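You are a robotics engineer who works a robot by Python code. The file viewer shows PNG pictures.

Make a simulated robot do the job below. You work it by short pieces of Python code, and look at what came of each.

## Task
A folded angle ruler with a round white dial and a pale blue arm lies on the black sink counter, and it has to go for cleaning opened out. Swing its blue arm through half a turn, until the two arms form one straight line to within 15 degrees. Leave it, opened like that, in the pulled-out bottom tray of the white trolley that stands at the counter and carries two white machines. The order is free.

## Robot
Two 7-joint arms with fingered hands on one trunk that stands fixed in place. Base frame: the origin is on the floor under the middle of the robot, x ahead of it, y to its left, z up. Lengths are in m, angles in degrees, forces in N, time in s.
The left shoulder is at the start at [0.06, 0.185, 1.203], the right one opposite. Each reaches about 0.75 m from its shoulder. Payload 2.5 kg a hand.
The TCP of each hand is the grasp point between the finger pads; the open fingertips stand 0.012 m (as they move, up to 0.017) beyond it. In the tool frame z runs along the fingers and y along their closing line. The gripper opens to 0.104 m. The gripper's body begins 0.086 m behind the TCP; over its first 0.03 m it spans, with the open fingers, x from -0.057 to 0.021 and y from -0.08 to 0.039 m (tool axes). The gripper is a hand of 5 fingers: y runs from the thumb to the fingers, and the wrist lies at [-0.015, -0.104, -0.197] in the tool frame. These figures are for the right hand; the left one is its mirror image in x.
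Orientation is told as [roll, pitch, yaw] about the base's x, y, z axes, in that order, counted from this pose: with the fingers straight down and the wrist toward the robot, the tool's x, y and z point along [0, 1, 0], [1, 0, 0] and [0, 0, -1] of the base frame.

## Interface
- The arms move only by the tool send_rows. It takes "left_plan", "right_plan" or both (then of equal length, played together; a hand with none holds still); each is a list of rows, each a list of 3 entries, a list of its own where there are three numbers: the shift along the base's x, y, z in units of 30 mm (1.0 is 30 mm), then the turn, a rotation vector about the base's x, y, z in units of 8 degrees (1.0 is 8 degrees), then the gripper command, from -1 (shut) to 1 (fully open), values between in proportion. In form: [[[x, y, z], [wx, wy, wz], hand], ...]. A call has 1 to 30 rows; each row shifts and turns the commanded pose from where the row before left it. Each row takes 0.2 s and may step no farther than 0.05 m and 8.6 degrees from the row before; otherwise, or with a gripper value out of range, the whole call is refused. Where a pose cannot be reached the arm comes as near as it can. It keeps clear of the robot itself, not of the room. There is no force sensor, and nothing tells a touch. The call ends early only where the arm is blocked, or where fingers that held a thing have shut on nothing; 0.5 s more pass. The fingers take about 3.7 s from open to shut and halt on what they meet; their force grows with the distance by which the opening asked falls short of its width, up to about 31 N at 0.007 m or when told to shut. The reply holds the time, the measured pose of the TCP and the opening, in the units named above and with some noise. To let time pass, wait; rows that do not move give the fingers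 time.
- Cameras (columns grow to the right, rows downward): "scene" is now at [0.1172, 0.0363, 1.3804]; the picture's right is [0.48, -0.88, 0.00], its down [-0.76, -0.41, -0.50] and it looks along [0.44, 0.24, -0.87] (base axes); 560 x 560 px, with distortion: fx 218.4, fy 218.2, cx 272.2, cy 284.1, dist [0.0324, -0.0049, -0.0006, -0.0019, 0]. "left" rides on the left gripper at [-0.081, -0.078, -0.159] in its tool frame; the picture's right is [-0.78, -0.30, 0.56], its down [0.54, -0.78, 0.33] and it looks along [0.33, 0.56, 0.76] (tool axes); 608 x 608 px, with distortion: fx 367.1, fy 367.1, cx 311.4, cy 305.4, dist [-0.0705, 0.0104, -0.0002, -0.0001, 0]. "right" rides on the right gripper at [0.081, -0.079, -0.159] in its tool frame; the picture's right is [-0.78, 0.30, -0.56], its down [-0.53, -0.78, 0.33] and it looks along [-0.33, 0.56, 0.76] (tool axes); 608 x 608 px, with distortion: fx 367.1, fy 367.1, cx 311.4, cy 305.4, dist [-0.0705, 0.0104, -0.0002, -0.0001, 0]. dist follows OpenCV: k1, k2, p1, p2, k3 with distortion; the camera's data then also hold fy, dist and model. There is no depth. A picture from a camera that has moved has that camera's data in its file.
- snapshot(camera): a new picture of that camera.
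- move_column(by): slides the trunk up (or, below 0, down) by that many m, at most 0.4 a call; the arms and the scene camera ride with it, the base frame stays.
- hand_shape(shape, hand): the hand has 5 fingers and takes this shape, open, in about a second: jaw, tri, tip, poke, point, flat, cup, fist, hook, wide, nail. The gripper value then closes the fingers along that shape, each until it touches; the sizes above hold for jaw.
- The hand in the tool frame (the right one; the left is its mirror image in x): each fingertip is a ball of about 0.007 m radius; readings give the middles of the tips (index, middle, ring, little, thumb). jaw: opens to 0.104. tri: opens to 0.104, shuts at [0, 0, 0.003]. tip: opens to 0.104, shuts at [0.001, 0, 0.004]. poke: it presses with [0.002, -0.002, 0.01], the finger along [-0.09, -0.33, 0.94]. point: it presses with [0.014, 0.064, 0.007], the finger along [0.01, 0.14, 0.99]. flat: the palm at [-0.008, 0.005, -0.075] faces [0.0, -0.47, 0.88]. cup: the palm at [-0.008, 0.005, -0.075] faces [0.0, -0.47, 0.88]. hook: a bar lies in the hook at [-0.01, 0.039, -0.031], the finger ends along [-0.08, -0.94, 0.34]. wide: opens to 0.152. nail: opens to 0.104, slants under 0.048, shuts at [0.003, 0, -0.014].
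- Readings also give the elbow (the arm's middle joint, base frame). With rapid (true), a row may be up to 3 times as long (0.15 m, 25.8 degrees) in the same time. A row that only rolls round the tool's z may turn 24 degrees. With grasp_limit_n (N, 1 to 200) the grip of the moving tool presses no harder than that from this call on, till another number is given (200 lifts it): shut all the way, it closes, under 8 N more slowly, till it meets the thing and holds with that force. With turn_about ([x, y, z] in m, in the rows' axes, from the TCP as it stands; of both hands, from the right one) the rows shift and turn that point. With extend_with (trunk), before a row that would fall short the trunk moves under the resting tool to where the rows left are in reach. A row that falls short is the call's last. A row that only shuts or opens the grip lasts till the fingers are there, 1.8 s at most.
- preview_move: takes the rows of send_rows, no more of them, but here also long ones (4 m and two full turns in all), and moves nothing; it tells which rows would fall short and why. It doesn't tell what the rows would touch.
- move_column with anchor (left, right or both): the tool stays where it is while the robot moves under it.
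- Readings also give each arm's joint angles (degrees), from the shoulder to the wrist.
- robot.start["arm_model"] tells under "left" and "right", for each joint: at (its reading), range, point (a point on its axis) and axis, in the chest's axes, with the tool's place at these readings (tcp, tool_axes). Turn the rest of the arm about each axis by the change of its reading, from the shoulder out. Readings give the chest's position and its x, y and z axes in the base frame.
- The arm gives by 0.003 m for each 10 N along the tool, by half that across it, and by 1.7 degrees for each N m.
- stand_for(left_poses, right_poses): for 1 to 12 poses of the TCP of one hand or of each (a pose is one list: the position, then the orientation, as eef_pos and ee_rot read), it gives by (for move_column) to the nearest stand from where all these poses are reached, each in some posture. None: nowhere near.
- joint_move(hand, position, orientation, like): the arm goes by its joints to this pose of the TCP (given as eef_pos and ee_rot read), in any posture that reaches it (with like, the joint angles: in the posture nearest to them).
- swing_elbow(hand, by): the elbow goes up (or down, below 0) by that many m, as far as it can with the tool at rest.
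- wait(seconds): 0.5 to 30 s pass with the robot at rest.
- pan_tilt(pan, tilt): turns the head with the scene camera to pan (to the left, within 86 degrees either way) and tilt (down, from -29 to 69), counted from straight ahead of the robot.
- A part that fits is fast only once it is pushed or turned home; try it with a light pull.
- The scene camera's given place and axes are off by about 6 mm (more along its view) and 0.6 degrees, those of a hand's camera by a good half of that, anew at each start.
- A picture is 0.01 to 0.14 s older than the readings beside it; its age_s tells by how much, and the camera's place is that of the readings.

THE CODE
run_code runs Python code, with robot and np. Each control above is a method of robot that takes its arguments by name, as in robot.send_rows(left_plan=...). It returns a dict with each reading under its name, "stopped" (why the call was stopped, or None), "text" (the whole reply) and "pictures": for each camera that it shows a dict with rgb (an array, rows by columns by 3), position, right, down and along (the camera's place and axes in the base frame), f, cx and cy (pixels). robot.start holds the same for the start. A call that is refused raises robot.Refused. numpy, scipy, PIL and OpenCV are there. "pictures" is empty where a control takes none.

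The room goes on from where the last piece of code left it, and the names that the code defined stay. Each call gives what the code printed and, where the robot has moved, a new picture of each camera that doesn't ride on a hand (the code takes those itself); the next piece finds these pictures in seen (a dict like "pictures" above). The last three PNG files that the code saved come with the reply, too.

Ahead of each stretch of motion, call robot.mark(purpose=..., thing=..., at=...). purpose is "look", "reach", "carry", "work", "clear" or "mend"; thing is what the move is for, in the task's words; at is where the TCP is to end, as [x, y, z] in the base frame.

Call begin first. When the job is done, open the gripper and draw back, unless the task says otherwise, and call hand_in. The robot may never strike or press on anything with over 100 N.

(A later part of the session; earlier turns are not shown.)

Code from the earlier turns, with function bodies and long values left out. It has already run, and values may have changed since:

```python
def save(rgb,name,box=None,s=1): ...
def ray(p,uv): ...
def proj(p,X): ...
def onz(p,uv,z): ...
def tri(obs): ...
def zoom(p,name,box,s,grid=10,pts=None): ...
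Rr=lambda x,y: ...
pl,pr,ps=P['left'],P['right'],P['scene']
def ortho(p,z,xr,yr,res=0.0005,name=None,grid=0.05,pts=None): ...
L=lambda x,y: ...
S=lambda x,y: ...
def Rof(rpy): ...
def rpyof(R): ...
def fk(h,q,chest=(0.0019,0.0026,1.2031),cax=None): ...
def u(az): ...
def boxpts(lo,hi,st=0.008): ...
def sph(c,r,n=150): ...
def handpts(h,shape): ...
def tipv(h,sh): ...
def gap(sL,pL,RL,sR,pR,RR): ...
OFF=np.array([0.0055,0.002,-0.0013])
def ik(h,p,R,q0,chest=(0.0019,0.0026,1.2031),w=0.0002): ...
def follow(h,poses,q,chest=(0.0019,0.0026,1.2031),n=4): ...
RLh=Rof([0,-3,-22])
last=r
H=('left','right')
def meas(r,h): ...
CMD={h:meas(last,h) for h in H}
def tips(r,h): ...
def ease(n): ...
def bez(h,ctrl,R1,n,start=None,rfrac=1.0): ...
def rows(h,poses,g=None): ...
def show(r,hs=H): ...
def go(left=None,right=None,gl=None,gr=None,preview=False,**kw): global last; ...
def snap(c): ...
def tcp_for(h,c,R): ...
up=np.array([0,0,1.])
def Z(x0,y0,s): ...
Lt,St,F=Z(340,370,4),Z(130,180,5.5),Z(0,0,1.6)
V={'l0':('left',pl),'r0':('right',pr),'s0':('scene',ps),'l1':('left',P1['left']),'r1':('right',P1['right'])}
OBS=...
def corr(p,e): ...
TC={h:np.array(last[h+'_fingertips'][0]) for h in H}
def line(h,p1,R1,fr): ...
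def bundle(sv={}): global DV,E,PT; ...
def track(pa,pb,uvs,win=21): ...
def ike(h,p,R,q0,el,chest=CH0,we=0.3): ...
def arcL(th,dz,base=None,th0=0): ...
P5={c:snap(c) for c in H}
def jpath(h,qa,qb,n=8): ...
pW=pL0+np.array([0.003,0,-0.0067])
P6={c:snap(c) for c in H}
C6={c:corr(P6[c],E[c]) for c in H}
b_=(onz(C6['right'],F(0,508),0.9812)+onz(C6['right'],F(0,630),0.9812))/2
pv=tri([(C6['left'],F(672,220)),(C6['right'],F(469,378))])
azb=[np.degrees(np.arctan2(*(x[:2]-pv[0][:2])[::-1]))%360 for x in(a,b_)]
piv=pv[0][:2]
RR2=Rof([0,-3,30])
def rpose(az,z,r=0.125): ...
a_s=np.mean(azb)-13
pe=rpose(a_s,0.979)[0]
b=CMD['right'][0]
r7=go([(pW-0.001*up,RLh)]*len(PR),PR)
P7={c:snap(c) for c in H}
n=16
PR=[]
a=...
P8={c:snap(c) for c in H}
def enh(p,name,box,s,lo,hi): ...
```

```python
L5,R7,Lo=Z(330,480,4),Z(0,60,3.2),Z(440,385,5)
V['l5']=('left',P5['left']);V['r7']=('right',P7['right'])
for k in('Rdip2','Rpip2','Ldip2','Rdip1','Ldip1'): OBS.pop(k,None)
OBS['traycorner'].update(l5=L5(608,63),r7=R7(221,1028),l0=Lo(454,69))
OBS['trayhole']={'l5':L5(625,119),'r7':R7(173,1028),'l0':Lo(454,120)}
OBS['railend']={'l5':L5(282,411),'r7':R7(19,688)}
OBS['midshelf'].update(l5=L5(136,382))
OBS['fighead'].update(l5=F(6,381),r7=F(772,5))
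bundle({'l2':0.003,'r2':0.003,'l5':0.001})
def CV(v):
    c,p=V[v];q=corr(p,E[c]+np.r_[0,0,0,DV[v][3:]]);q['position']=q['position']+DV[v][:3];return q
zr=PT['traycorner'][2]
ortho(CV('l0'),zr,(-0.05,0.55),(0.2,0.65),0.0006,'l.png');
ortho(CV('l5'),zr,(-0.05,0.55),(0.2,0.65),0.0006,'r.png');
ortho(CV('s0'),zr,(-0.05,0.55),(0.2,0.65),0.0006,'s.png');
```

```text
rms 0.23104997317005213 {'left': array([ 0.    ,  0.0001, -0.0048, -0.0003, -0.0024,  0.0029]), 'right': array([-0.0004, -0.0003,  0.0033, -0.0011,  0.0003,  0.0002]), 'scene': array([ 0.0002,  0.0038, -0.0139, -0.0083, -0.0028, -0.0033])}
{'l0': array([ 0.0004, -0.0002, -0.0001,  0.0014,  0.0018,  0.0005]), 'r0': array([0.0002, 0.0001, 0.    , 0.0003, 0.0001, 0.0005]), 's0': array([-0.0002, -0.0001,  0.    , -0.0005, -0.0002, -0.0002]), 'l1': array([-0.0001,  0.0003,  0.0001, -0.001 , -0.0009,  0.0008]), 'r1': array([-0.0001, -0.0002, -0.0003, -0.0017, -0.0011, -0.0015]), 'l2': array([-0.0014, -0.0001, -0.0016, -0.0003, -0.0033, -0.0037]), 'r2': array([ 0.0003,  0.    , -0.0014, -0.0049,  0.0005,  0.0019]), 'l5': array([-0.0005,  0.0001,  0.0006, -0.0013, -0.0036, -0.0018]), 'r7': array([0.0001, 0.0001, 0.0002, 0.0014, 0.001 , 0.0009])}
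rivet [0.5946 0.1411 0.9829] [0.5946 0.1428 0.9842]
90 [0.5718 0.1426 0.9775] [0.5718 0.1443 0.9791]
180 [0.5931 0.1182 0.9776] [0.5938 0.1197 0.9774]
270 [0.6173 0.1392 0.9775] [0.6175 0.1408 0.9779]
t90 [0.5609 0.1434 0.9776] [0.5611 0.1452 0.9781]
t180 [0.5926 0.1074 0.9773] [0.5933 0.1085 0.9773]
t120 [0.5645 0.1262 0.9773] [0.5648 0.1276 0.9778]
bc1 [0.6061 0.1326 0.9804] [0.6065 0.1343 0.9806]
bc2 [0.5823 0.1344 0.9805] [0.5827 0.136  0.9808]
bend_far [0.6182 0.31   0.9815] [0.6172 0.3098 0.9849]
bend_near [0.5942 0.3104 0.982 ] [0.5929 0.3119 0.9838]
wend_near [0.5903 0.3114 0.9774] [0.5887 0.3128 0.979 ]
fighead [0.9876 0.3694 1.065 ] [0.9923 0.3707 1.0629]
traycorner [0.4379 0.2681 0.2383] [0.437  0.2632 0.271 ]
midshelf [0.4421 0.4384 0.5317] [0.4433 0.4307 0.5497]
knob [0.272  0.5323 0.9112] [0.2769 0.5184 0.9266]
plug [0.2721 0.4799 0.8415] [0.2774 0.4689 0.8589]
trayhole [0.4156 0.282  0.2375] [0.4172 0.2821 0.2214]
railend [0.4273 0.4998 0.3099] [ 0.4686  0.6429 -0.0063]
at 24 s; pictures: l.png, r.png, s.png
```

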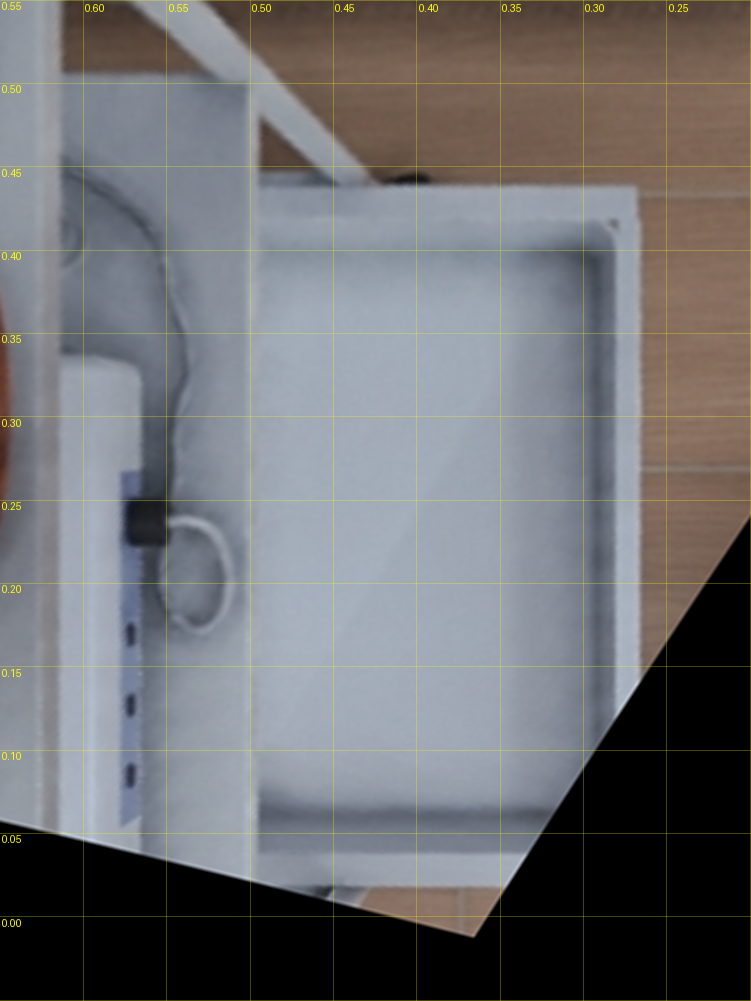

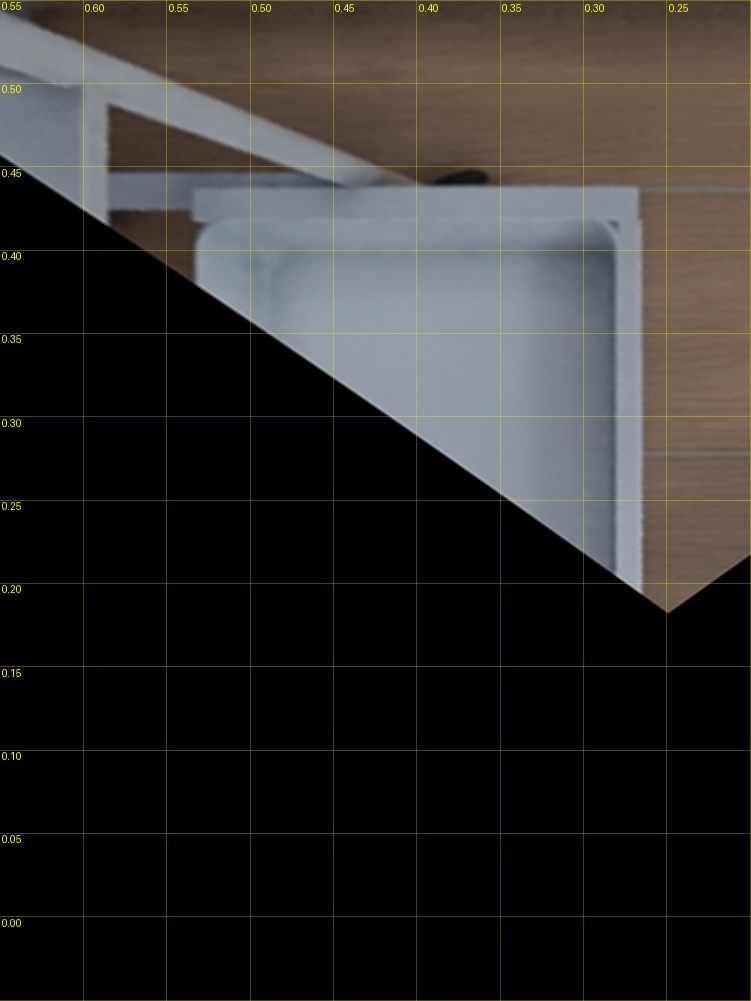

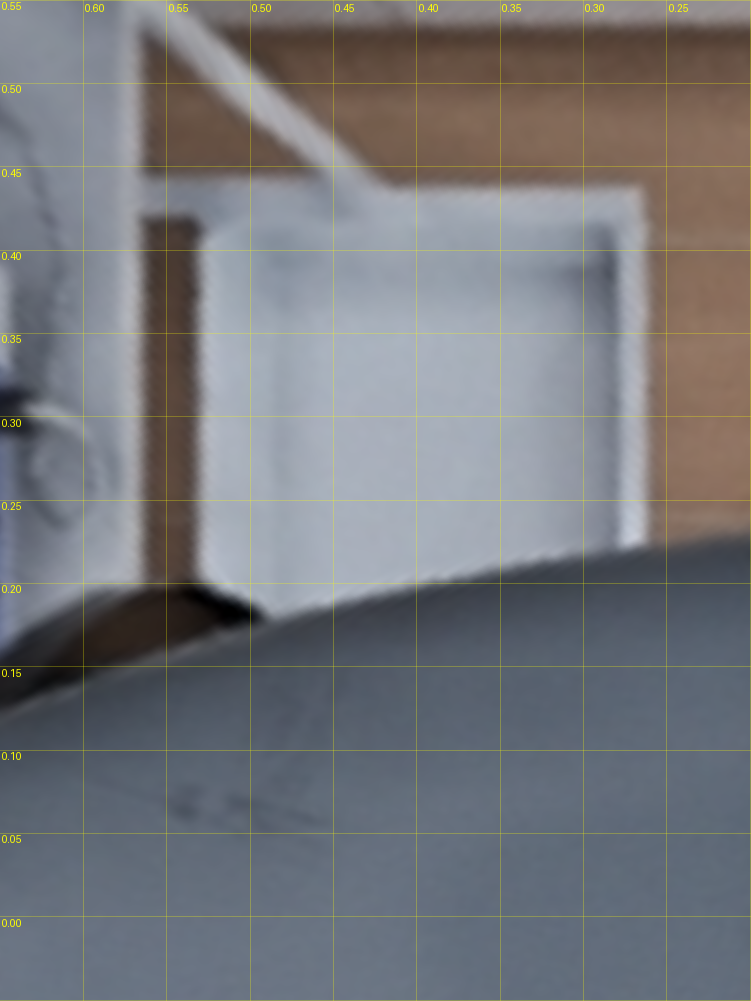

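```python
OBS.pop('railend')
azB=265.8; rg=0.058; piv=np.array([0.5943,0.1416])
Rg=Rof([0,0,azB-270]); pg=np.r_[piv+rg*u(azB),0.98]
park=(np.array([0.36,-0.22,1.04]),Rof([0,-3,20]))
def jpath(h,qa,qb,n=8):
    Ps=[]
    for s in np.linspace(0,1,n+1):
        p,R,j=fk(h,qa+(qb-qa)*s);Ps.append(p+OFF);print('  ',round(s,2),(p+OFF).round(3),rpyof(R).round(),'el',j[3].round(2))
    Ps=np.array(Ps);d=Ps[-1]-Ps[0];t=np.clip((Ps-Ps[0])@d/(d@d),0,1)
    print('   len',np.linalg.norm(np.diff(Ps,axis=0),axis=1).sum().round(3),'bulge',np.linalg.norm(Ps-Ps[0]-np.outer(t,d),axis=1).max().round(3))
for st in([0.53,0.26,1.07],[0.45,0.26,1.06],[0.39,0.27,1.05]):
    qa=follow('left',[(np.array(st),Rof([0,0,-12]))],r7['left_joint angles'])
    for el in([0.29,0.3,1.2],[0.28,0.25,1.10]):
        qb,e=ike('left',pg+0.08*up,Rg,[70,30,-60,70,30,-40,60],np.array(el));print(qb.round(),e);jpath('left',qa,qb)
follow('right',[park],last['right_joint angles']);
```

```text
left [0.53 0.26 1.07] [  0.   0. -12.] q [-38. 136.  25.  94. 115. -33.  16.] err 0.000 elbow [0.194 0.368 1.35 ]
[ 89.  26. -77.  77.  60. -77.  47.] 0.00029890403717767447
   0.0 [0.53 0.26 1.07] [ -0.   0. -12.] el [0.19 0.37 1.35]
   0.12 [0.505 0.387 1.096] [-2. -4.  5.] el [0.13 0.41 1.33]
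   0.25 [0.467 0.46  1.073] [-9. -2. 19.] el [0.09 0.44 1.29]
   0.38 [0.449 0.471 1.019] [-16.   3.  26.] el [0.07 0.45 1.22]
   0.5 [0.464 0.425 0.968] [-23.   9.  25.] el [0.1  0.45 1.16]
   0.62 [0.501 0.341 0.943] [-26.  12.  18.] el [0.15 0.43 1.13]
   0.75 [0.54  0.244 0.955] [-24.  12.  10.] el [0.21 0.39 1.12]
   0.88 [0.571 0.154 0.996] [-15.   8.   2.] el [0.27 0.34 1.15]
   1.0 [0.59  0.084 1.06 ] [-0. -0. -4.] el [0.31 0.29 1.2 ]
   len 0.746 bulge 0.231
[ 68.  13. -37.  77.  30. -95.  29.] 0.0004909830604823872
   0.0 [0.53 0.26 1.07] [ -0.   0. -12.] el [0.19 0.37 1.35]
   0.12 [0.508 0.384 1.095] [ 1. -4.  2.] el [0.13 0.42 1.32]
   0.25 [0.471 0.463 1.074] [-2. -4. 13.] el [0.09 0.45 1.27]
   0.38 [0.449 0.488 1.022] [-7. -0. 20.] el [0.08 0.46 1.2 ]
   0.5 [0.457 0.46  0.965] [-11.   5.  21.] el [0.1  0.44 1.14]
   0.62 [0.491 0.389 0.931] [-14.   8.  17.] el [0.14 0.41 1.09]
   0.75 [0.537 0.292 0.936] [-14.   9.  10.] el [0.21 0.37 1.06]
   0.88 [0.575 0.187 0.981] [-9.  6.  2.] el [0.27 0.3  1.08]
   1.0 [0.59  0.084 1.06 ] [-0. -0. -4.] el [0.31 0.23 1.12]
   len 0.789 bulge 0.247
left [0.45 0.26 1.06] [  0.   0. -12.] q [-18. 134.   6. 116. 104. -25.  30.] err 0.000 elbow [0.135 0.38  1.375]
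[ 89.  26. -77.  77.  60. -77.  47.] 0.00029890403717767447
   0.0 [0.45 0.26 1.06] [ -0.   0. -12.] el [0.13 0.38 1.38]
   0.12 [0.454 0.341 1.076] [-5. -5.  2.] el [0.09 0.42 1.34]
   0.25 [0.451 0.387 1.058] [-12.  -5.  13.] el [0.07 0.45 1.28]
   0.38 [0.46  0.39  1.022] [-19.  -1.  18.] el [0.07 0.46 1.22]
   0.5 [0.484 0.354 0.989] [-24.   3.  17.] el [0.11 0.45 1.16]
   0.62 [0.517 0.289 0.973] [-25.   6.  12.] el [0.16 0.43 1.13]
   0.75 [0.548 0.213 0.981] [-22.   7.   6.] el [0.22 0.39 1.13]
   0.88 [0.573 0.141 1.011] [-13.   5.  -0.] el [0.27 0.34 1.16]
   1.0 [0.59  0.084 1.06 ] [-0. -0. -4.] el [0.31 0.29 1.2 ]
   len 0.541 bulge 0.136
[ 68.  13. -37.  77.  30. -95.  29.] 0.0004909830604823872
   0.0 [0.45 0.26 1.06] [ -0.   0. -12.] el [0.13 0.38 1.38]
   0.12 [0.46  0.336 1.078] [-1. -6. -3.] el [0.09 0.42 1.33]
   0.25 [0.463 0.389 1.067] [-4. -8.  6.] el [0.07 0.45 1.26]
   0.38 [0.471 0.409 1.035] [-8. -7. 11.] el [0.08 0.46 1.2 ]
   0.5 [0.493 0.39  0.999] [-11.  -4.  13.] el [0.11 0.44 1.14]
   0.62 [0.526 0.338 0.976] [-13.  -1.  12.] el [0.16 0.41 1.09]
   0.75 [0.56  0.262 0.977] [-12.   1.   7.] el [0.22 0.36 1.08]
   0.88 [0.585 0.173 1.007] [-8.  2.  1.] el [0.27 0.3  1.09]
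   1.0 [0.59  0.084 1.06 ] [-0. -0. -4.] el [0.31 0.23 1.12]
   len 0.568 bulge 0.152
left [0.39 0.27 1.05] [  0.   0. -12.] q [ -3. 135. -11. 129.  98. -19.  34.] err 0.000 elbow [0.086 0.379 1.391]
[ 89.  26. -77.  77.  60. -77.  47.] 0.00029890403717767447
   0.0 [0.39 0.27 1.05] [ -0.   0. -12.] el [0.09 0.38 1.39]
   0.12 [0.412 0.321 1.061] [-5. -5. -1.] el [0.06 0.42 1.34]
   0.25 [0.429 0.349 1.048] [-12.  -6.   7.] el [0.05 0.45 1.28]
   0.38 [0.453 0.348 1.023] [-19.  -4.  11.] el [0.07 0.46 1.22]
   0.5 [0.484 0.317 0.999] [-23.  -1.  11.] el [0.11 0.45 1.17]
   0.62 [0.519 0.263 0.988] [-23.   2.   8.] el [0.16 0.43 1.14]
   0.75 [0.55  0.199 0.994] [-20.   3.   3.] el [0.22 0.39 1.14]
   0.88 [0.574 0.137 1.018] [-12.   3.  -1.] el [0.27 0.34 1.16]
   1.0 [0.59  0.084 1.06 ] [-0. -0. -4.] el [0.31 0.29 1.2 ]
   len 0.454 bulge 0.111
[ 68.  13. -37.  77.  30. -95.  29.] 0.0004909830604823872
   0.0 [0.39 0.27 1.05] [ -0.   0. -12.] el [0.09 0.38 1.39]
   0.12 [0.419 0.315 1.063] [-1. -6. -7.] el [0.06 0.42 1.33]
   0.25 [0.445 0.349 1.059] [ -3. -10.  -1.] el [0.06 0.45 1.27]
   0.38 [0.472 0.362 1.041] [ -6. -11.   4.] el [0.08 0.46 1.2 ]
   0.5 [0.505 0.349 1.019] [ -8. -10.   6.] el [0.12 0.44 1.14]
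   0.62 [0.54  0.308 1.003] [-10.  -7.   6.] el [0.17 0.41 1.1 ]
   0.75 [0.571 0.244 1.004] [-9. -4.  4.] el [0.23 0.36 1.09]
   0.88 [0.59  0.166 1.023] [-6. -2.  0.] el [0.28 0.3  1.09]
   1.0 [0.59  0.084 1.06 ] [-0. -0. -4.] el [0.31 0.23 1.12]
   len 0.474 bulge 0.14
right [ 0.36 -0.22  1.04] [ 0. -3. 20.] q [  82.   91.  -73.  140. -104.   61. -146.] err 0.000 elbow [ 0.072 -0.455  1.207]
at 24 s; pictures: none, as the robot has not moved
```

```python
park=(np.array([0.40,-0.19,1.05]),Rof([0,-3,25]))
bL=CMD['left'][0];bR=CMD['right'][0]
pS=np.array([0.40,0.26,1.10])
PL=bez('left',[bL+0.05*up,bL+0.10*up,pS],Rof([0,0,-12]),11)
PR=bez('right',[bR+np.array([-0.04,-0.01,0.04]),park[0]],park[1],11)
robot.mark(purpose='clear',thing='opened angle ruler',at=list(pS))
r9=go(PL,PR)
if r9:
    P9={c:snap(c) for c in H}
    for c in H: save(P9[c]['rgb'],c[0]+'.png',None,1.6)
    qa=np.array(r9['left_joint angles'])
    for pe in (pg+np.array([0,0,0.11]),pg+np.array([-0.03,0.02,0.11])):
      for el in([0.28,0.25,1.10],[0.26,0.2,1.05]):
        qb,e=ike('left',pe,Rg,[70,30,-60,70,30,-40,60],np.array(el));print(qb.round(),e);jpath('left',qa,qb)
```

```text
t 27.6 stopped None chest [0.0037, 0.001, 1.2034]
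left [0.3979 0.2576 1.0994] [0.1, -0.1, -11.9] err mm [-2.1 -2.4 -0.6] deg [ 0.1 -0.1  0.1] gap 0.0959 
   q [2.3, 121.5, 3.9, 125.6, 101.1, -43.1, 30.4] elbow [0.0725, 0.4148, 1.3444] 
   index [0.4553 0.2305 1.1001] [-0.0147, 0.0618, -0.0006] thumb [0.4241 0.2333 1.1258] [-0.0183, 0.0307, -0.0264]
right [ 0.4015 -0.1916  1.0493] [0.1, -2.8, 25.2] err mm [ 1.5 -1.6 -0.7] deg [0.  0.2 0.2] gap 0.0 
   q [81.4, 77.7, -70.6, 131.2, -103.9, 64.4, -148.5] elbow [0.1357, -0.445, 1.1992] 
   index [ 0.4511 -0.1534  1.052 ] [0.0135, 0.0612, 0.0003] thumb [ 0.4198 -0.1627  1.0777] [0.0184, 0.0302, -0.0269]
[ 71.  11. -35.  76.  29. -98.  27.] 0.000745208427825311
   0.0 [0.399 0.261 1.1  ] [  0.  -0. -12.] el [0.07 0.41 1.35]
   0.12 [0.426 0.31  1.111] [-2. -7. -5.] el [0.06 0.44 1.29]
   0.25 [0.45  0.345 1.102] [ -6. -10.   2.] el [0.07 0.45 1.22]
   0.38 [0.477 0.357 1.08 ] [-10. -10.   6.] el [0.1  0.45 1.17]
   0.5 [0.509 0.34  1.055] [-13.  -8.   8.] el [0.14 0.43 1.12]
   0.62 [0.543 0.297 1.039] [-14.  -5.   7.] el [0.19 0.39 1.1 ]
   0.75 [0.572 0.234 1.038] [-12.  -2.   4.] el [0.24 0.35 1.09]
   0.88 [0.589 0.16  1.056] [-7. -0. -0.] el [0.29 0.29 1.1 ]
   1.0 [0.59  0.084 1.09 ] [-0. -0. -4.] el [0.32 0.22 1.13]
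   len 0.47 bulge 0.141
[  66.   -1.  -17.   76.   10. -103.   14.] 0.001121632162173821
   0.0 [0.399 0.261 1.1  ] [  0.  -0. -12.] el [0.07 0.41 1.35]
   0.12 [0.432 0.312 1.117] [ 0. -9. -7.] el [0.06 0.44 1.28]
   0.25 [0.461 0.353 1.114] [ -2. -14.  -1.] el [0.08 0.46 1.21]
   0.38 [0.49  0.373 1.095] [ -5. -15.   4.] el [0.11 0.45 1.15]
   0.5 [0.523 0.364 1.07 ] [ -7. -14.   8.] el [0.15 0.42 1.1 ]
   0.62 [0.557 0.323 1.049] [ -9. -11.   8.] el [0.2  0.37 1.07]
   0.75 [0.585 0.257 1.043] [-8. -7.  6.] el [0.25 0.32 1.07]
   0.88 [0.598 0.173 1.058] [-5. -3.  1.] el [0.29 0.25 1.08]
   1.0 [0.59  0.084 1.09 ] [-0. -0. -4.] el [0.31 0.18 1.11]
   len 0.507 bulge 0.163
[  66.   14.  -30.   87.   29. -105.   27.] 0.000332484155841875
   0.0 [0.399 0.261 1.1  ] [  0.  -0. -12.] el [0.07 0.41 1.35]
   0.12 [0.419 0.304 1.106] [-1. -5. -6.] el [0.06 0.44 1.29]
   0.25 [0.439 0.334 1.096] [-4. -8. -1.] el [0.07 0.45 1.23]
   0.38 [0.461 0.344 1.076] [-7. -8.  3.] el [0.1  0.45 1.17]
   0.5 [0.488 0.33  1.055] [-9. -6.  5.] el [0.13 0.43 1.13]
   0.62 [0.517 0.294 1.042] [-10.  -4.   4.] el [0.18 0.4  1.1 ]
   0.75 [0.542 0.24  1.042] [-9. -2.  2.] el [0.23 0.36 1.08]
   0.88 [0.558 0.174 1.058] [-5. -1. -1.] el [0.27 0.3  1.09]
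   1.0 [0.56  0.104 1.09 ] [-0. -0. -4.] el [0.31 0.24 1.11]
   len 0.408 bulge 0.12
[  61.    1.  -14.   87.   10. -110.   13.] 0.0007307515474552816
   0.0 [0.399 0.261 1.1  ] [  0.  -0. -12.] el [0.07 0.41 1.35]
   0.12 [0.425 0.306 1.111] [ 1. -7. -8.] el [0.06 0.44 1.28]
   0.25 [0.45  0.341 1.106] [  1. -11.  -4.] el [0.08 0.46 1.22]
   0.38 [0.476 0.357 1.089] [ -1. -13.   0.] el [0.1  0.45 1.15]
   0.5 [0.504 0.35  1.067] [ -3. -12.   4.] el [0.14 0.42 1.1 ]
   0.62 [0.533 0.316 1.051] [ -4. -10.   5.] el [0.19 0.38 1.07]
   0.75 [0.556 0.259 1.047] [-5. -7.  3.] el [0.24 0.32 1.06]
   0.88 [0.568 0.185 1.06 ] [-3. -3.  0.] el [0.28 0.26 1.06]
   1.0 [0.56  0.104 1.09 ] [-0. -0. -4.] el [0.3  0.19 1.09]
   len 0.44 bulge 0.141
at 28 s; pictures: scene, l.png, r.png
```

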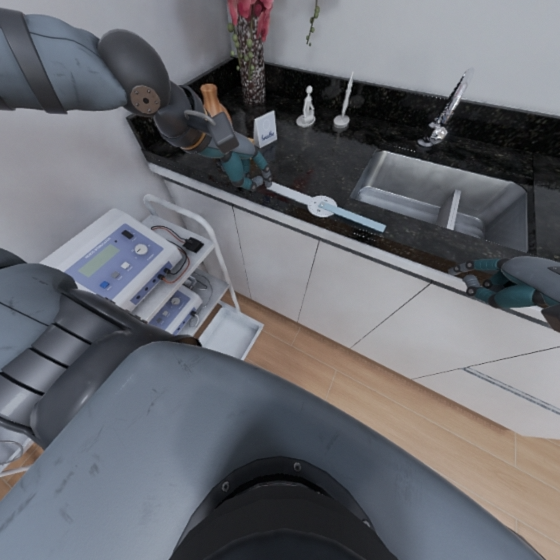

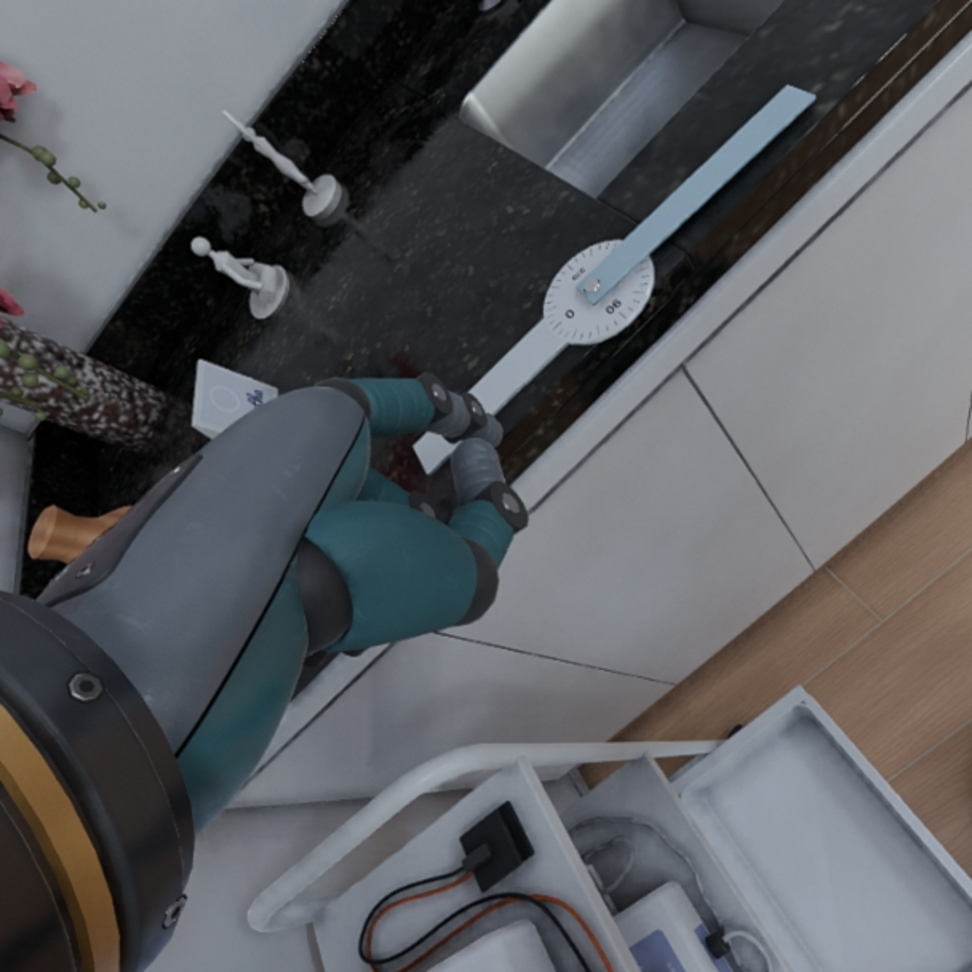

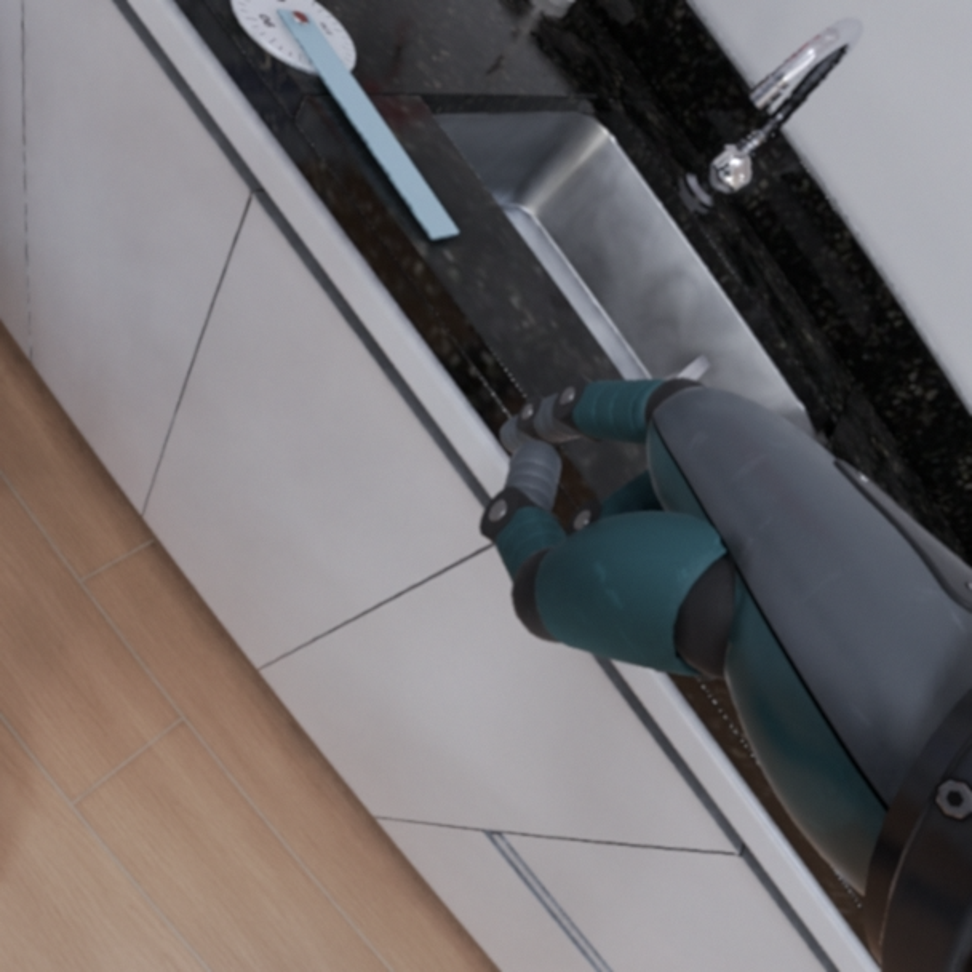

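```python
C9={c:corr(P9[c],E[c]) for c in H}
e1=tri([(C9['left'],F(788,85)),(C9['right'],F(459,232))]);e2=tri([(C9['left'],F(815,95)),(C9['right'],F(431,237))]);pv=tri([(C9['left'],F(592,285)),(C9['right'],F(301,16))])
print(e1,e2,pv,np.degrees(np.arctan2(*((e1[0]+e2[0])/2-pv[0])[1::-1]))%360)
pe=pg+np.array([-0.02,0.015,0.11])
qb,e=ike('left',pe,Rg,[70,30,-60,70,30,-40,60],np.array([0.28,0.25,1.10]))
robot.mark(purpose='reach',thing='opened angle ruler',at=list(pg))
robot.hand_shape(shape='nail',hand='left')
last=robot.joint_move(hand='left',position=pe.tolist(),orientation=rpyof(Rg).tolist(),like=qb.tolist())
CMD['left']=(pe,Rg);show(last);print(last['left_fingertips'])
```

```text
(array([ 0.5967, -0.0271,  0.9806]), [0.0, 0.0]) (array([ 0.5729, -0.0253,  0.9805]), [0.001, 0.001]) (array([0.5944, 0.1432, 0.9833]), [0.0003, 0.0003]) 266.76658813058964
t 33.3 stopped None chest [0.0045, -0.0007, 1.2048]
left [0.5702 0.0995 1.0905] [-0.1, 0.1, -4.4] err mm [0.1 0.7 0.5] deg [-0.1  0.1 -0.2] gap 0.1039 
   q [67.4, 13.5, -30.7, 84.4, 29.0, -103.0, 26.4] elbow [0.3087, 0.2384, 1.1189] 
   index [0.6283 0.0942 1.0884] [-0.0008, 0.0583, 0.002] thumb [0.5111 0.104  1.0885] [0.0, -0.0593, 0.0021]
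right [ 0.4003 -0.1925  1.0492] [0.2, -2.8, 25.2] err mm [ 0.3 -2.5 -0.8] deg [0.1 0.3 0.2] gap 0.0 
   q [81.3, 78.0, -70.7, 131.6, -104.1, 64.2, -148.4] elbow [0.1341, -0.4443, 1.1992] 
   index [ 0.4499 -0.1543  1.0519] [0.0135, 0.0612, 0.0003] thumb [ 0.4186 -0.1637  1.0776] [0.0184, 0.0302, -0.0269]
[[-0.0008, 0.0583, 0.002], [0.0092, -0.004, -0.0468], [0.0244, -0.0072, -0.0561], [0.0359, -0.008, -0.0629], [0.0, -0.0593, 0.0021]]
at 33 s; pictures: scene
```

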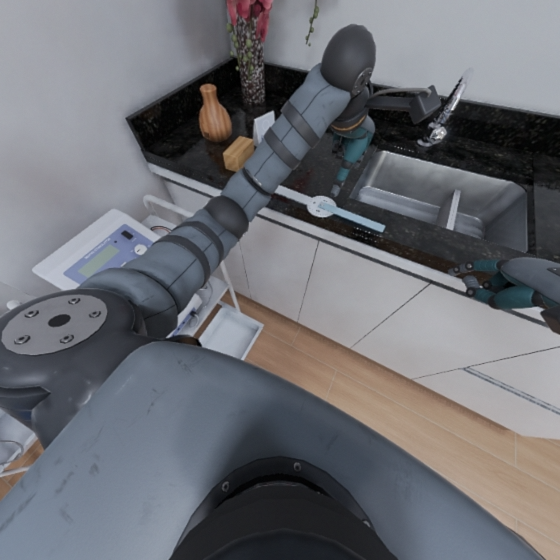

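```python
piv=np.array([0.5944,0.1422]);azB=266.5;rg=0.056
Rg=Rof([0,0,azB-270]); pg=np.r_[piv+rg*u(azB),0.993]
gw=lambda w:2*w/0.104-1
n=11
PL=bez('left',[pg+0.05*up,pg],Rg,n)
gl=[max(gw(0.036),1-(i+1)*0.19) for i in range(n)]
robot.mark(purpose='reach',thing='opened angle ruler',at=list(pg))
r10=go(PL,gl=gl)
P10={c:snap(c) for c in H};C10={c:corr(P10[c],E[c]) for c in H}
zoom(P10['left'],'l.png',(170,200,520,520),3,20,pts=proj(C10['left'],tips(r10,'left')[[0,4]]))
zoom(P10['right'],'r.png',(120,0,320,170),5,20,pts=proj(C10['right'],tips(r10,'left')[[0,4]]))
```

```text
t 35.9 stopped None chest [0.0045, -0.0008, 1.2048]
left [0.5881 0.0862 0.9925] [-0.1, 0.2, -3.8] err mm [-2.9 -0.1 -0.5] deg [-0.1  0.2 -0.3] gap 0.0356 
   q [57.2, 12.4, -34.5, 79.1, 23.3, -88.6, 27.3] elbow [0.2938, 0.2301, 1.0749] 
   index [0.6129 0.0822 1.0068] [-0.0024, 0.025, -0.0144] thumb [0.5625 0.0857 1.0069] [-0.0022, -0.0256, -0.0143]
at 36 s; pictures: scene, l.png, r.png
```

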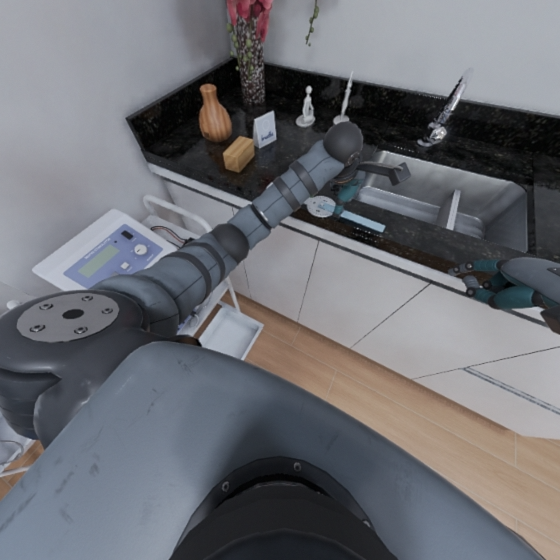

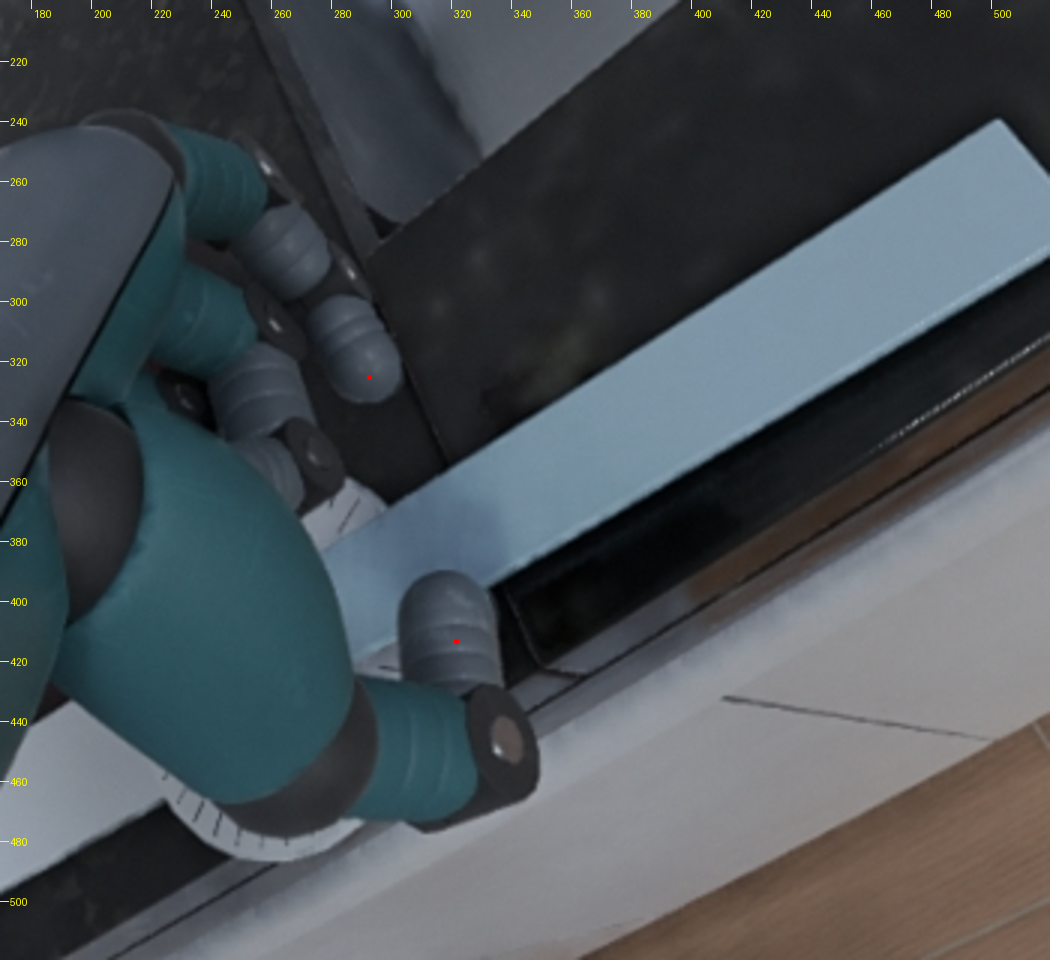

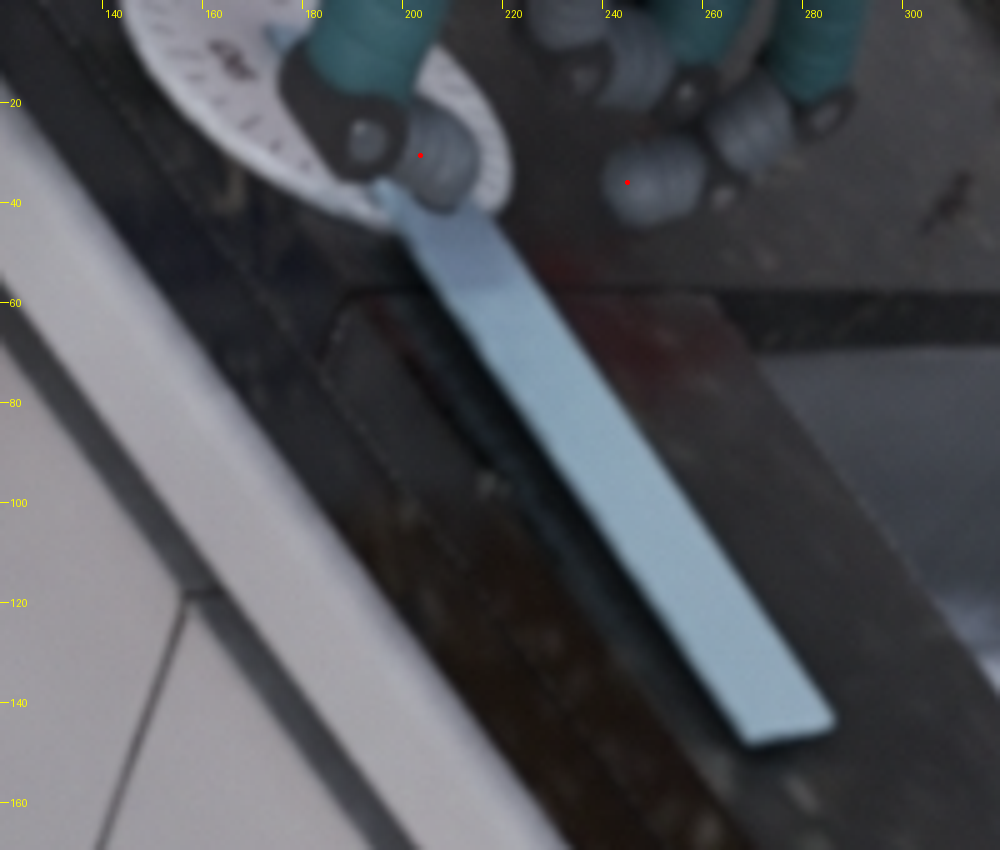

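```python
La,Ra=Z(170,200,3),Z(120,0,5)
for k,a,b in(('idx dip',(349,273),(723,196)),('idx pip',(267,165),(823,114)),('idx ball',(366,368),(640,188)),('th ip',(507,741),(366,139)),('th ball',(445,612),(445,172)),('blue end far',(1000,118),(838,718))):
    print(k,tri([(C10['left'],La(*a)),(C10['right'],Ra(*b))]))
ortho(C10['left'],0.9806,(0.54,0.64),(-0.04,0.16),0.0002,'o.png',0.01,pts=tips(r10,'left')[[0,4]]);
enh(P10['right'],'r.png',(170,0,300,60),8,0,130)
enh(P5['right'],'l.png',(80,240,170,345),9,10,150)
```

```text
idx dip (array([0.6323, 0.0757, 1.0105]), [0.0005, 0.0005])
idx pip (array([0.6435, 0.0719, 1.0332]), [0.0, 0.0])
idx ball (array([0.6158, 0.0819, 1.0062]), [0.0006, 0.0006])
th ip (array([0.5436, 0.0809, 1.0134]), [0.0, 0.0])
th ball (array([0.5692, 0.0865, 1.0039]), [0.0008, 0.0008])
blue end far (array([ 0.5952, -0.0277,  0.9828]), [0.0007, 0.0007])
at 36 s; pictures: o.png, r.png, l.png
```

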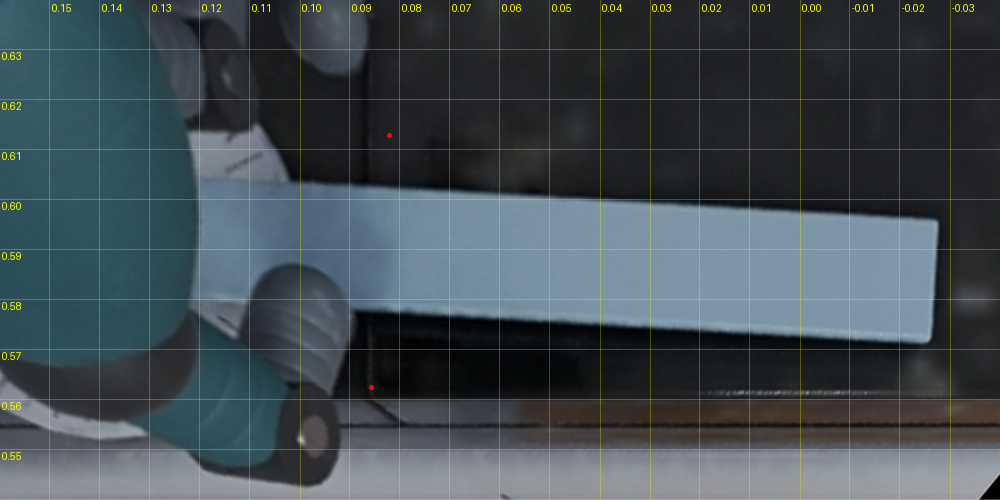

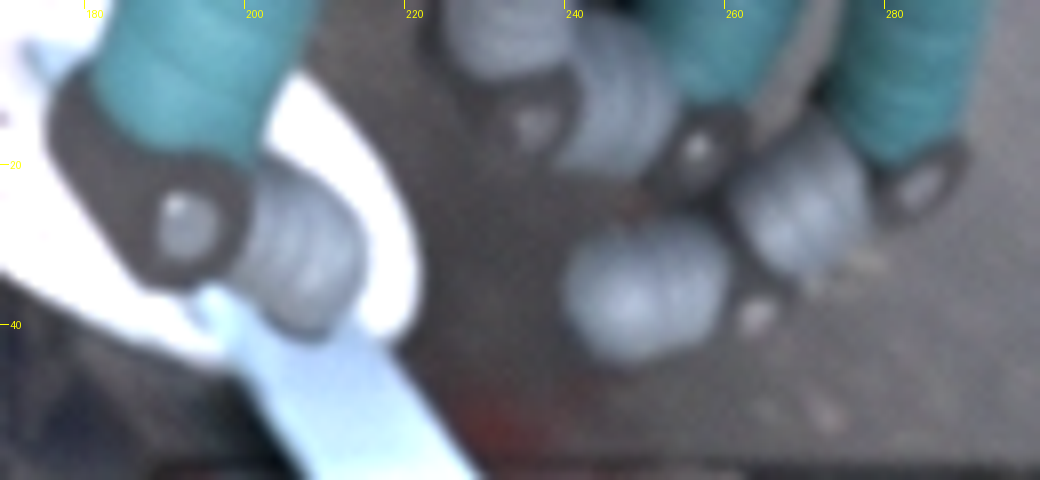

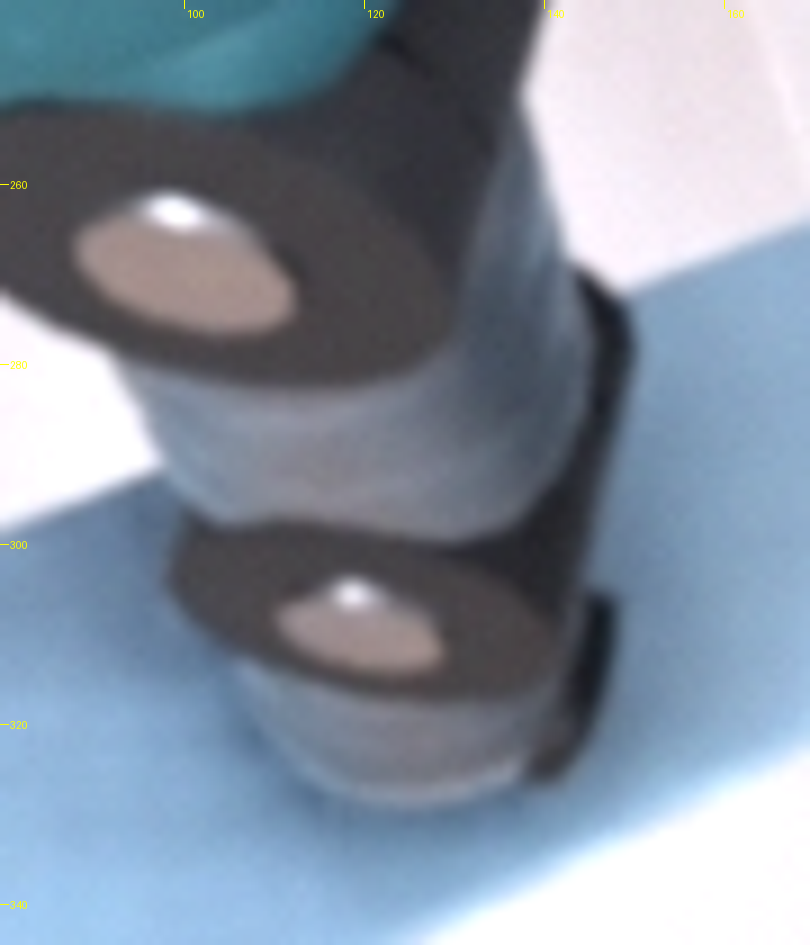

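```python
pg2=CMD['left'][0]+np.array([-0.0005,0.003,-0.0225])
robot.mark(purpose='reach',thing='opened angle ruler',at=list(pg2))
r11=go(line('left',pg2,Rg,[.2,.45,.68,.84,.94,1]),gl=gw(0.041))
P11={c:snap(c) for c in H};C11={c:corr(P11[c],E[c]) for c in H}
zoom(P11['left'],'l.png',(220,260,420,490),4.5,20,pts=proj(C11['left'],tips(r11,'left')[[0,4]]))
enh(P11['right'],'r.png',(160,0,290,100),8,0,170)
```

```text
t 37.3 stopped None chest [0.0044, -0.0008, 1.2048]
left [0.5902 0.0899 0.9719] [-0.1, 0.1, -3.8] err mm [-0.3  0.6  1.4] deg [-0.1  0.1 -0.3] gap 0.0418 
   q [54.4, 13.1, -34.8, 79.1, 22.5, -85.7, 27.2] elbow [0.2844, 0.2325, 1.064] 
   index [0.6183 0.0867 0.9854] [-0.0014, 0.0282, -0.0135] thumb [0.5622 0.0896 0.9871] [-0.0022, -0.0279, -0.0151]
at 37 s; pictures: scene, l.png, r.png
```

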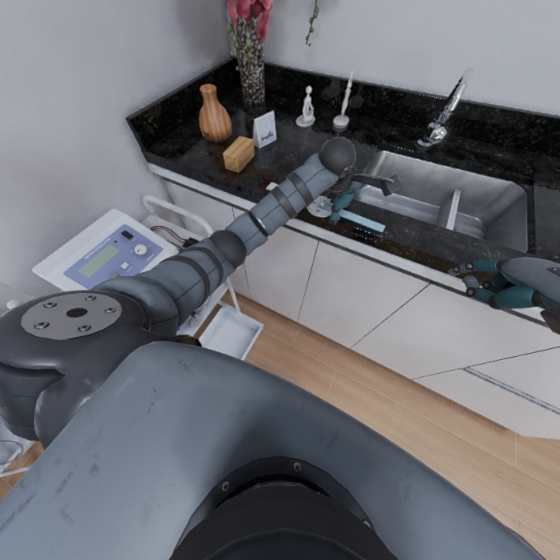

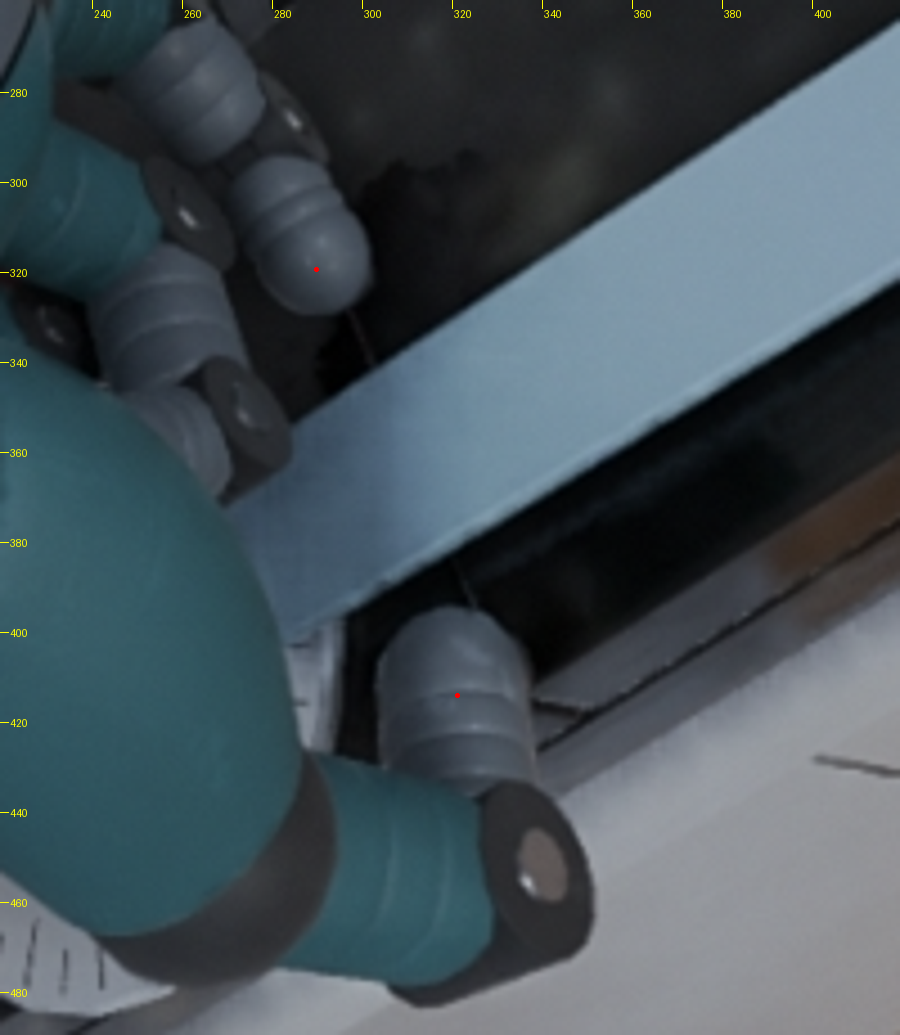

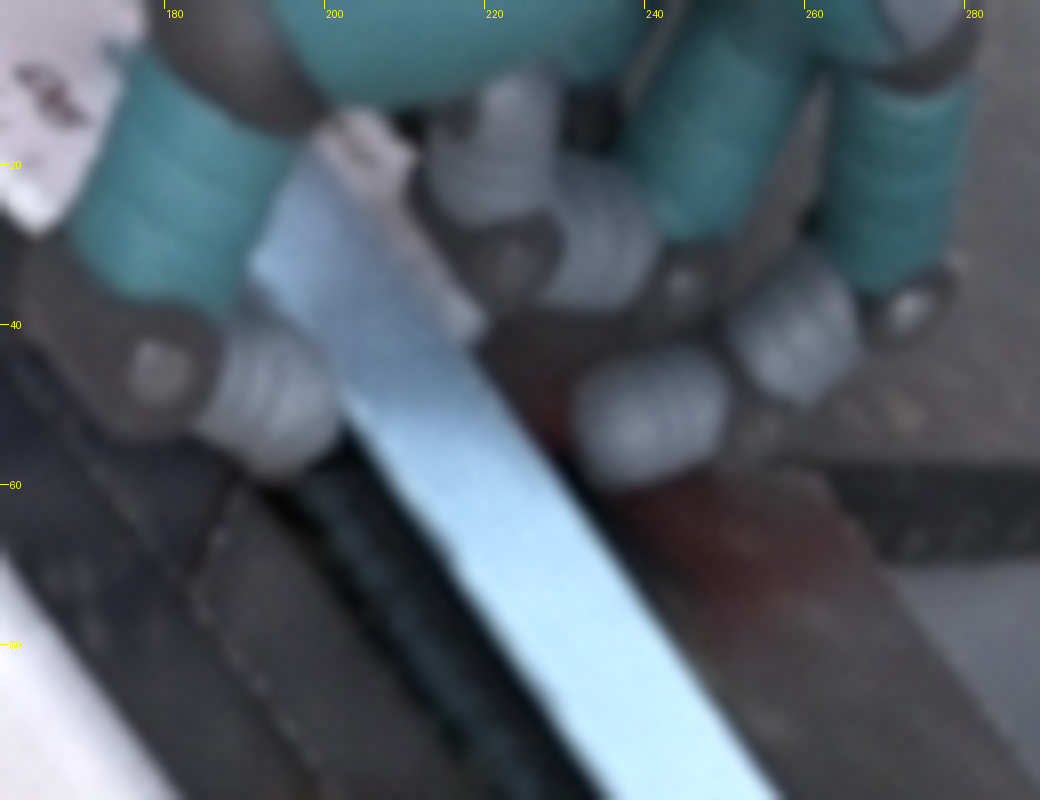

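```python
La,Ra=Z(220,260,4.5),Z(160,0,8)
for k,a,b in(('idx dip',(293,118),(762,430)),('idx ball',(315,256),(622,422)),('th ip',(543,866),(157,370)),('th ball',(453,680),(278,408))):
    print(k,tri([(C11['left'],La(*a)),(C11['right'],Ra(*b))]))
a=track(P10['left'],P11['left'],[Z(170,200,3)(1000,118)],31)[0];b=track(P10['right'],P11['right'],[Z(120,0,5)(838,718)],21)[0]
print(a,b,proj(C11['left'],[0.5952,-0.0277,0.9828]),tri([(C11['left'],a),(C11['right'],b)]))
enh(P11['left'],'l.png',(250,270,380,440),6,5,75)
enh(P11['right'],'r.png',(160,20,290,100),8,5,80)
```

```text
idx dip (array([0.6368, 0.0797, 0.989 ]), [0.0002, 0.0002])
idx ball (array([0.6222, 0.088 , 0.9821]), [0.0004, 0.0004])
th ip (array([0.5422, 0.0864, 0.9902]), [0.0, 0.0])
th ball (array([0.5667, 0.0919, 0.9809]), [0.0007, 0.0007])
[501.2906 209.9507] [287.1144 143.1056] [[503.4599 210.3119]] (array([ 0.5966, -0.0275,  0.9822]), [0.0002, 0.0002])
at 37 s; pictures: l.png, r.png
```

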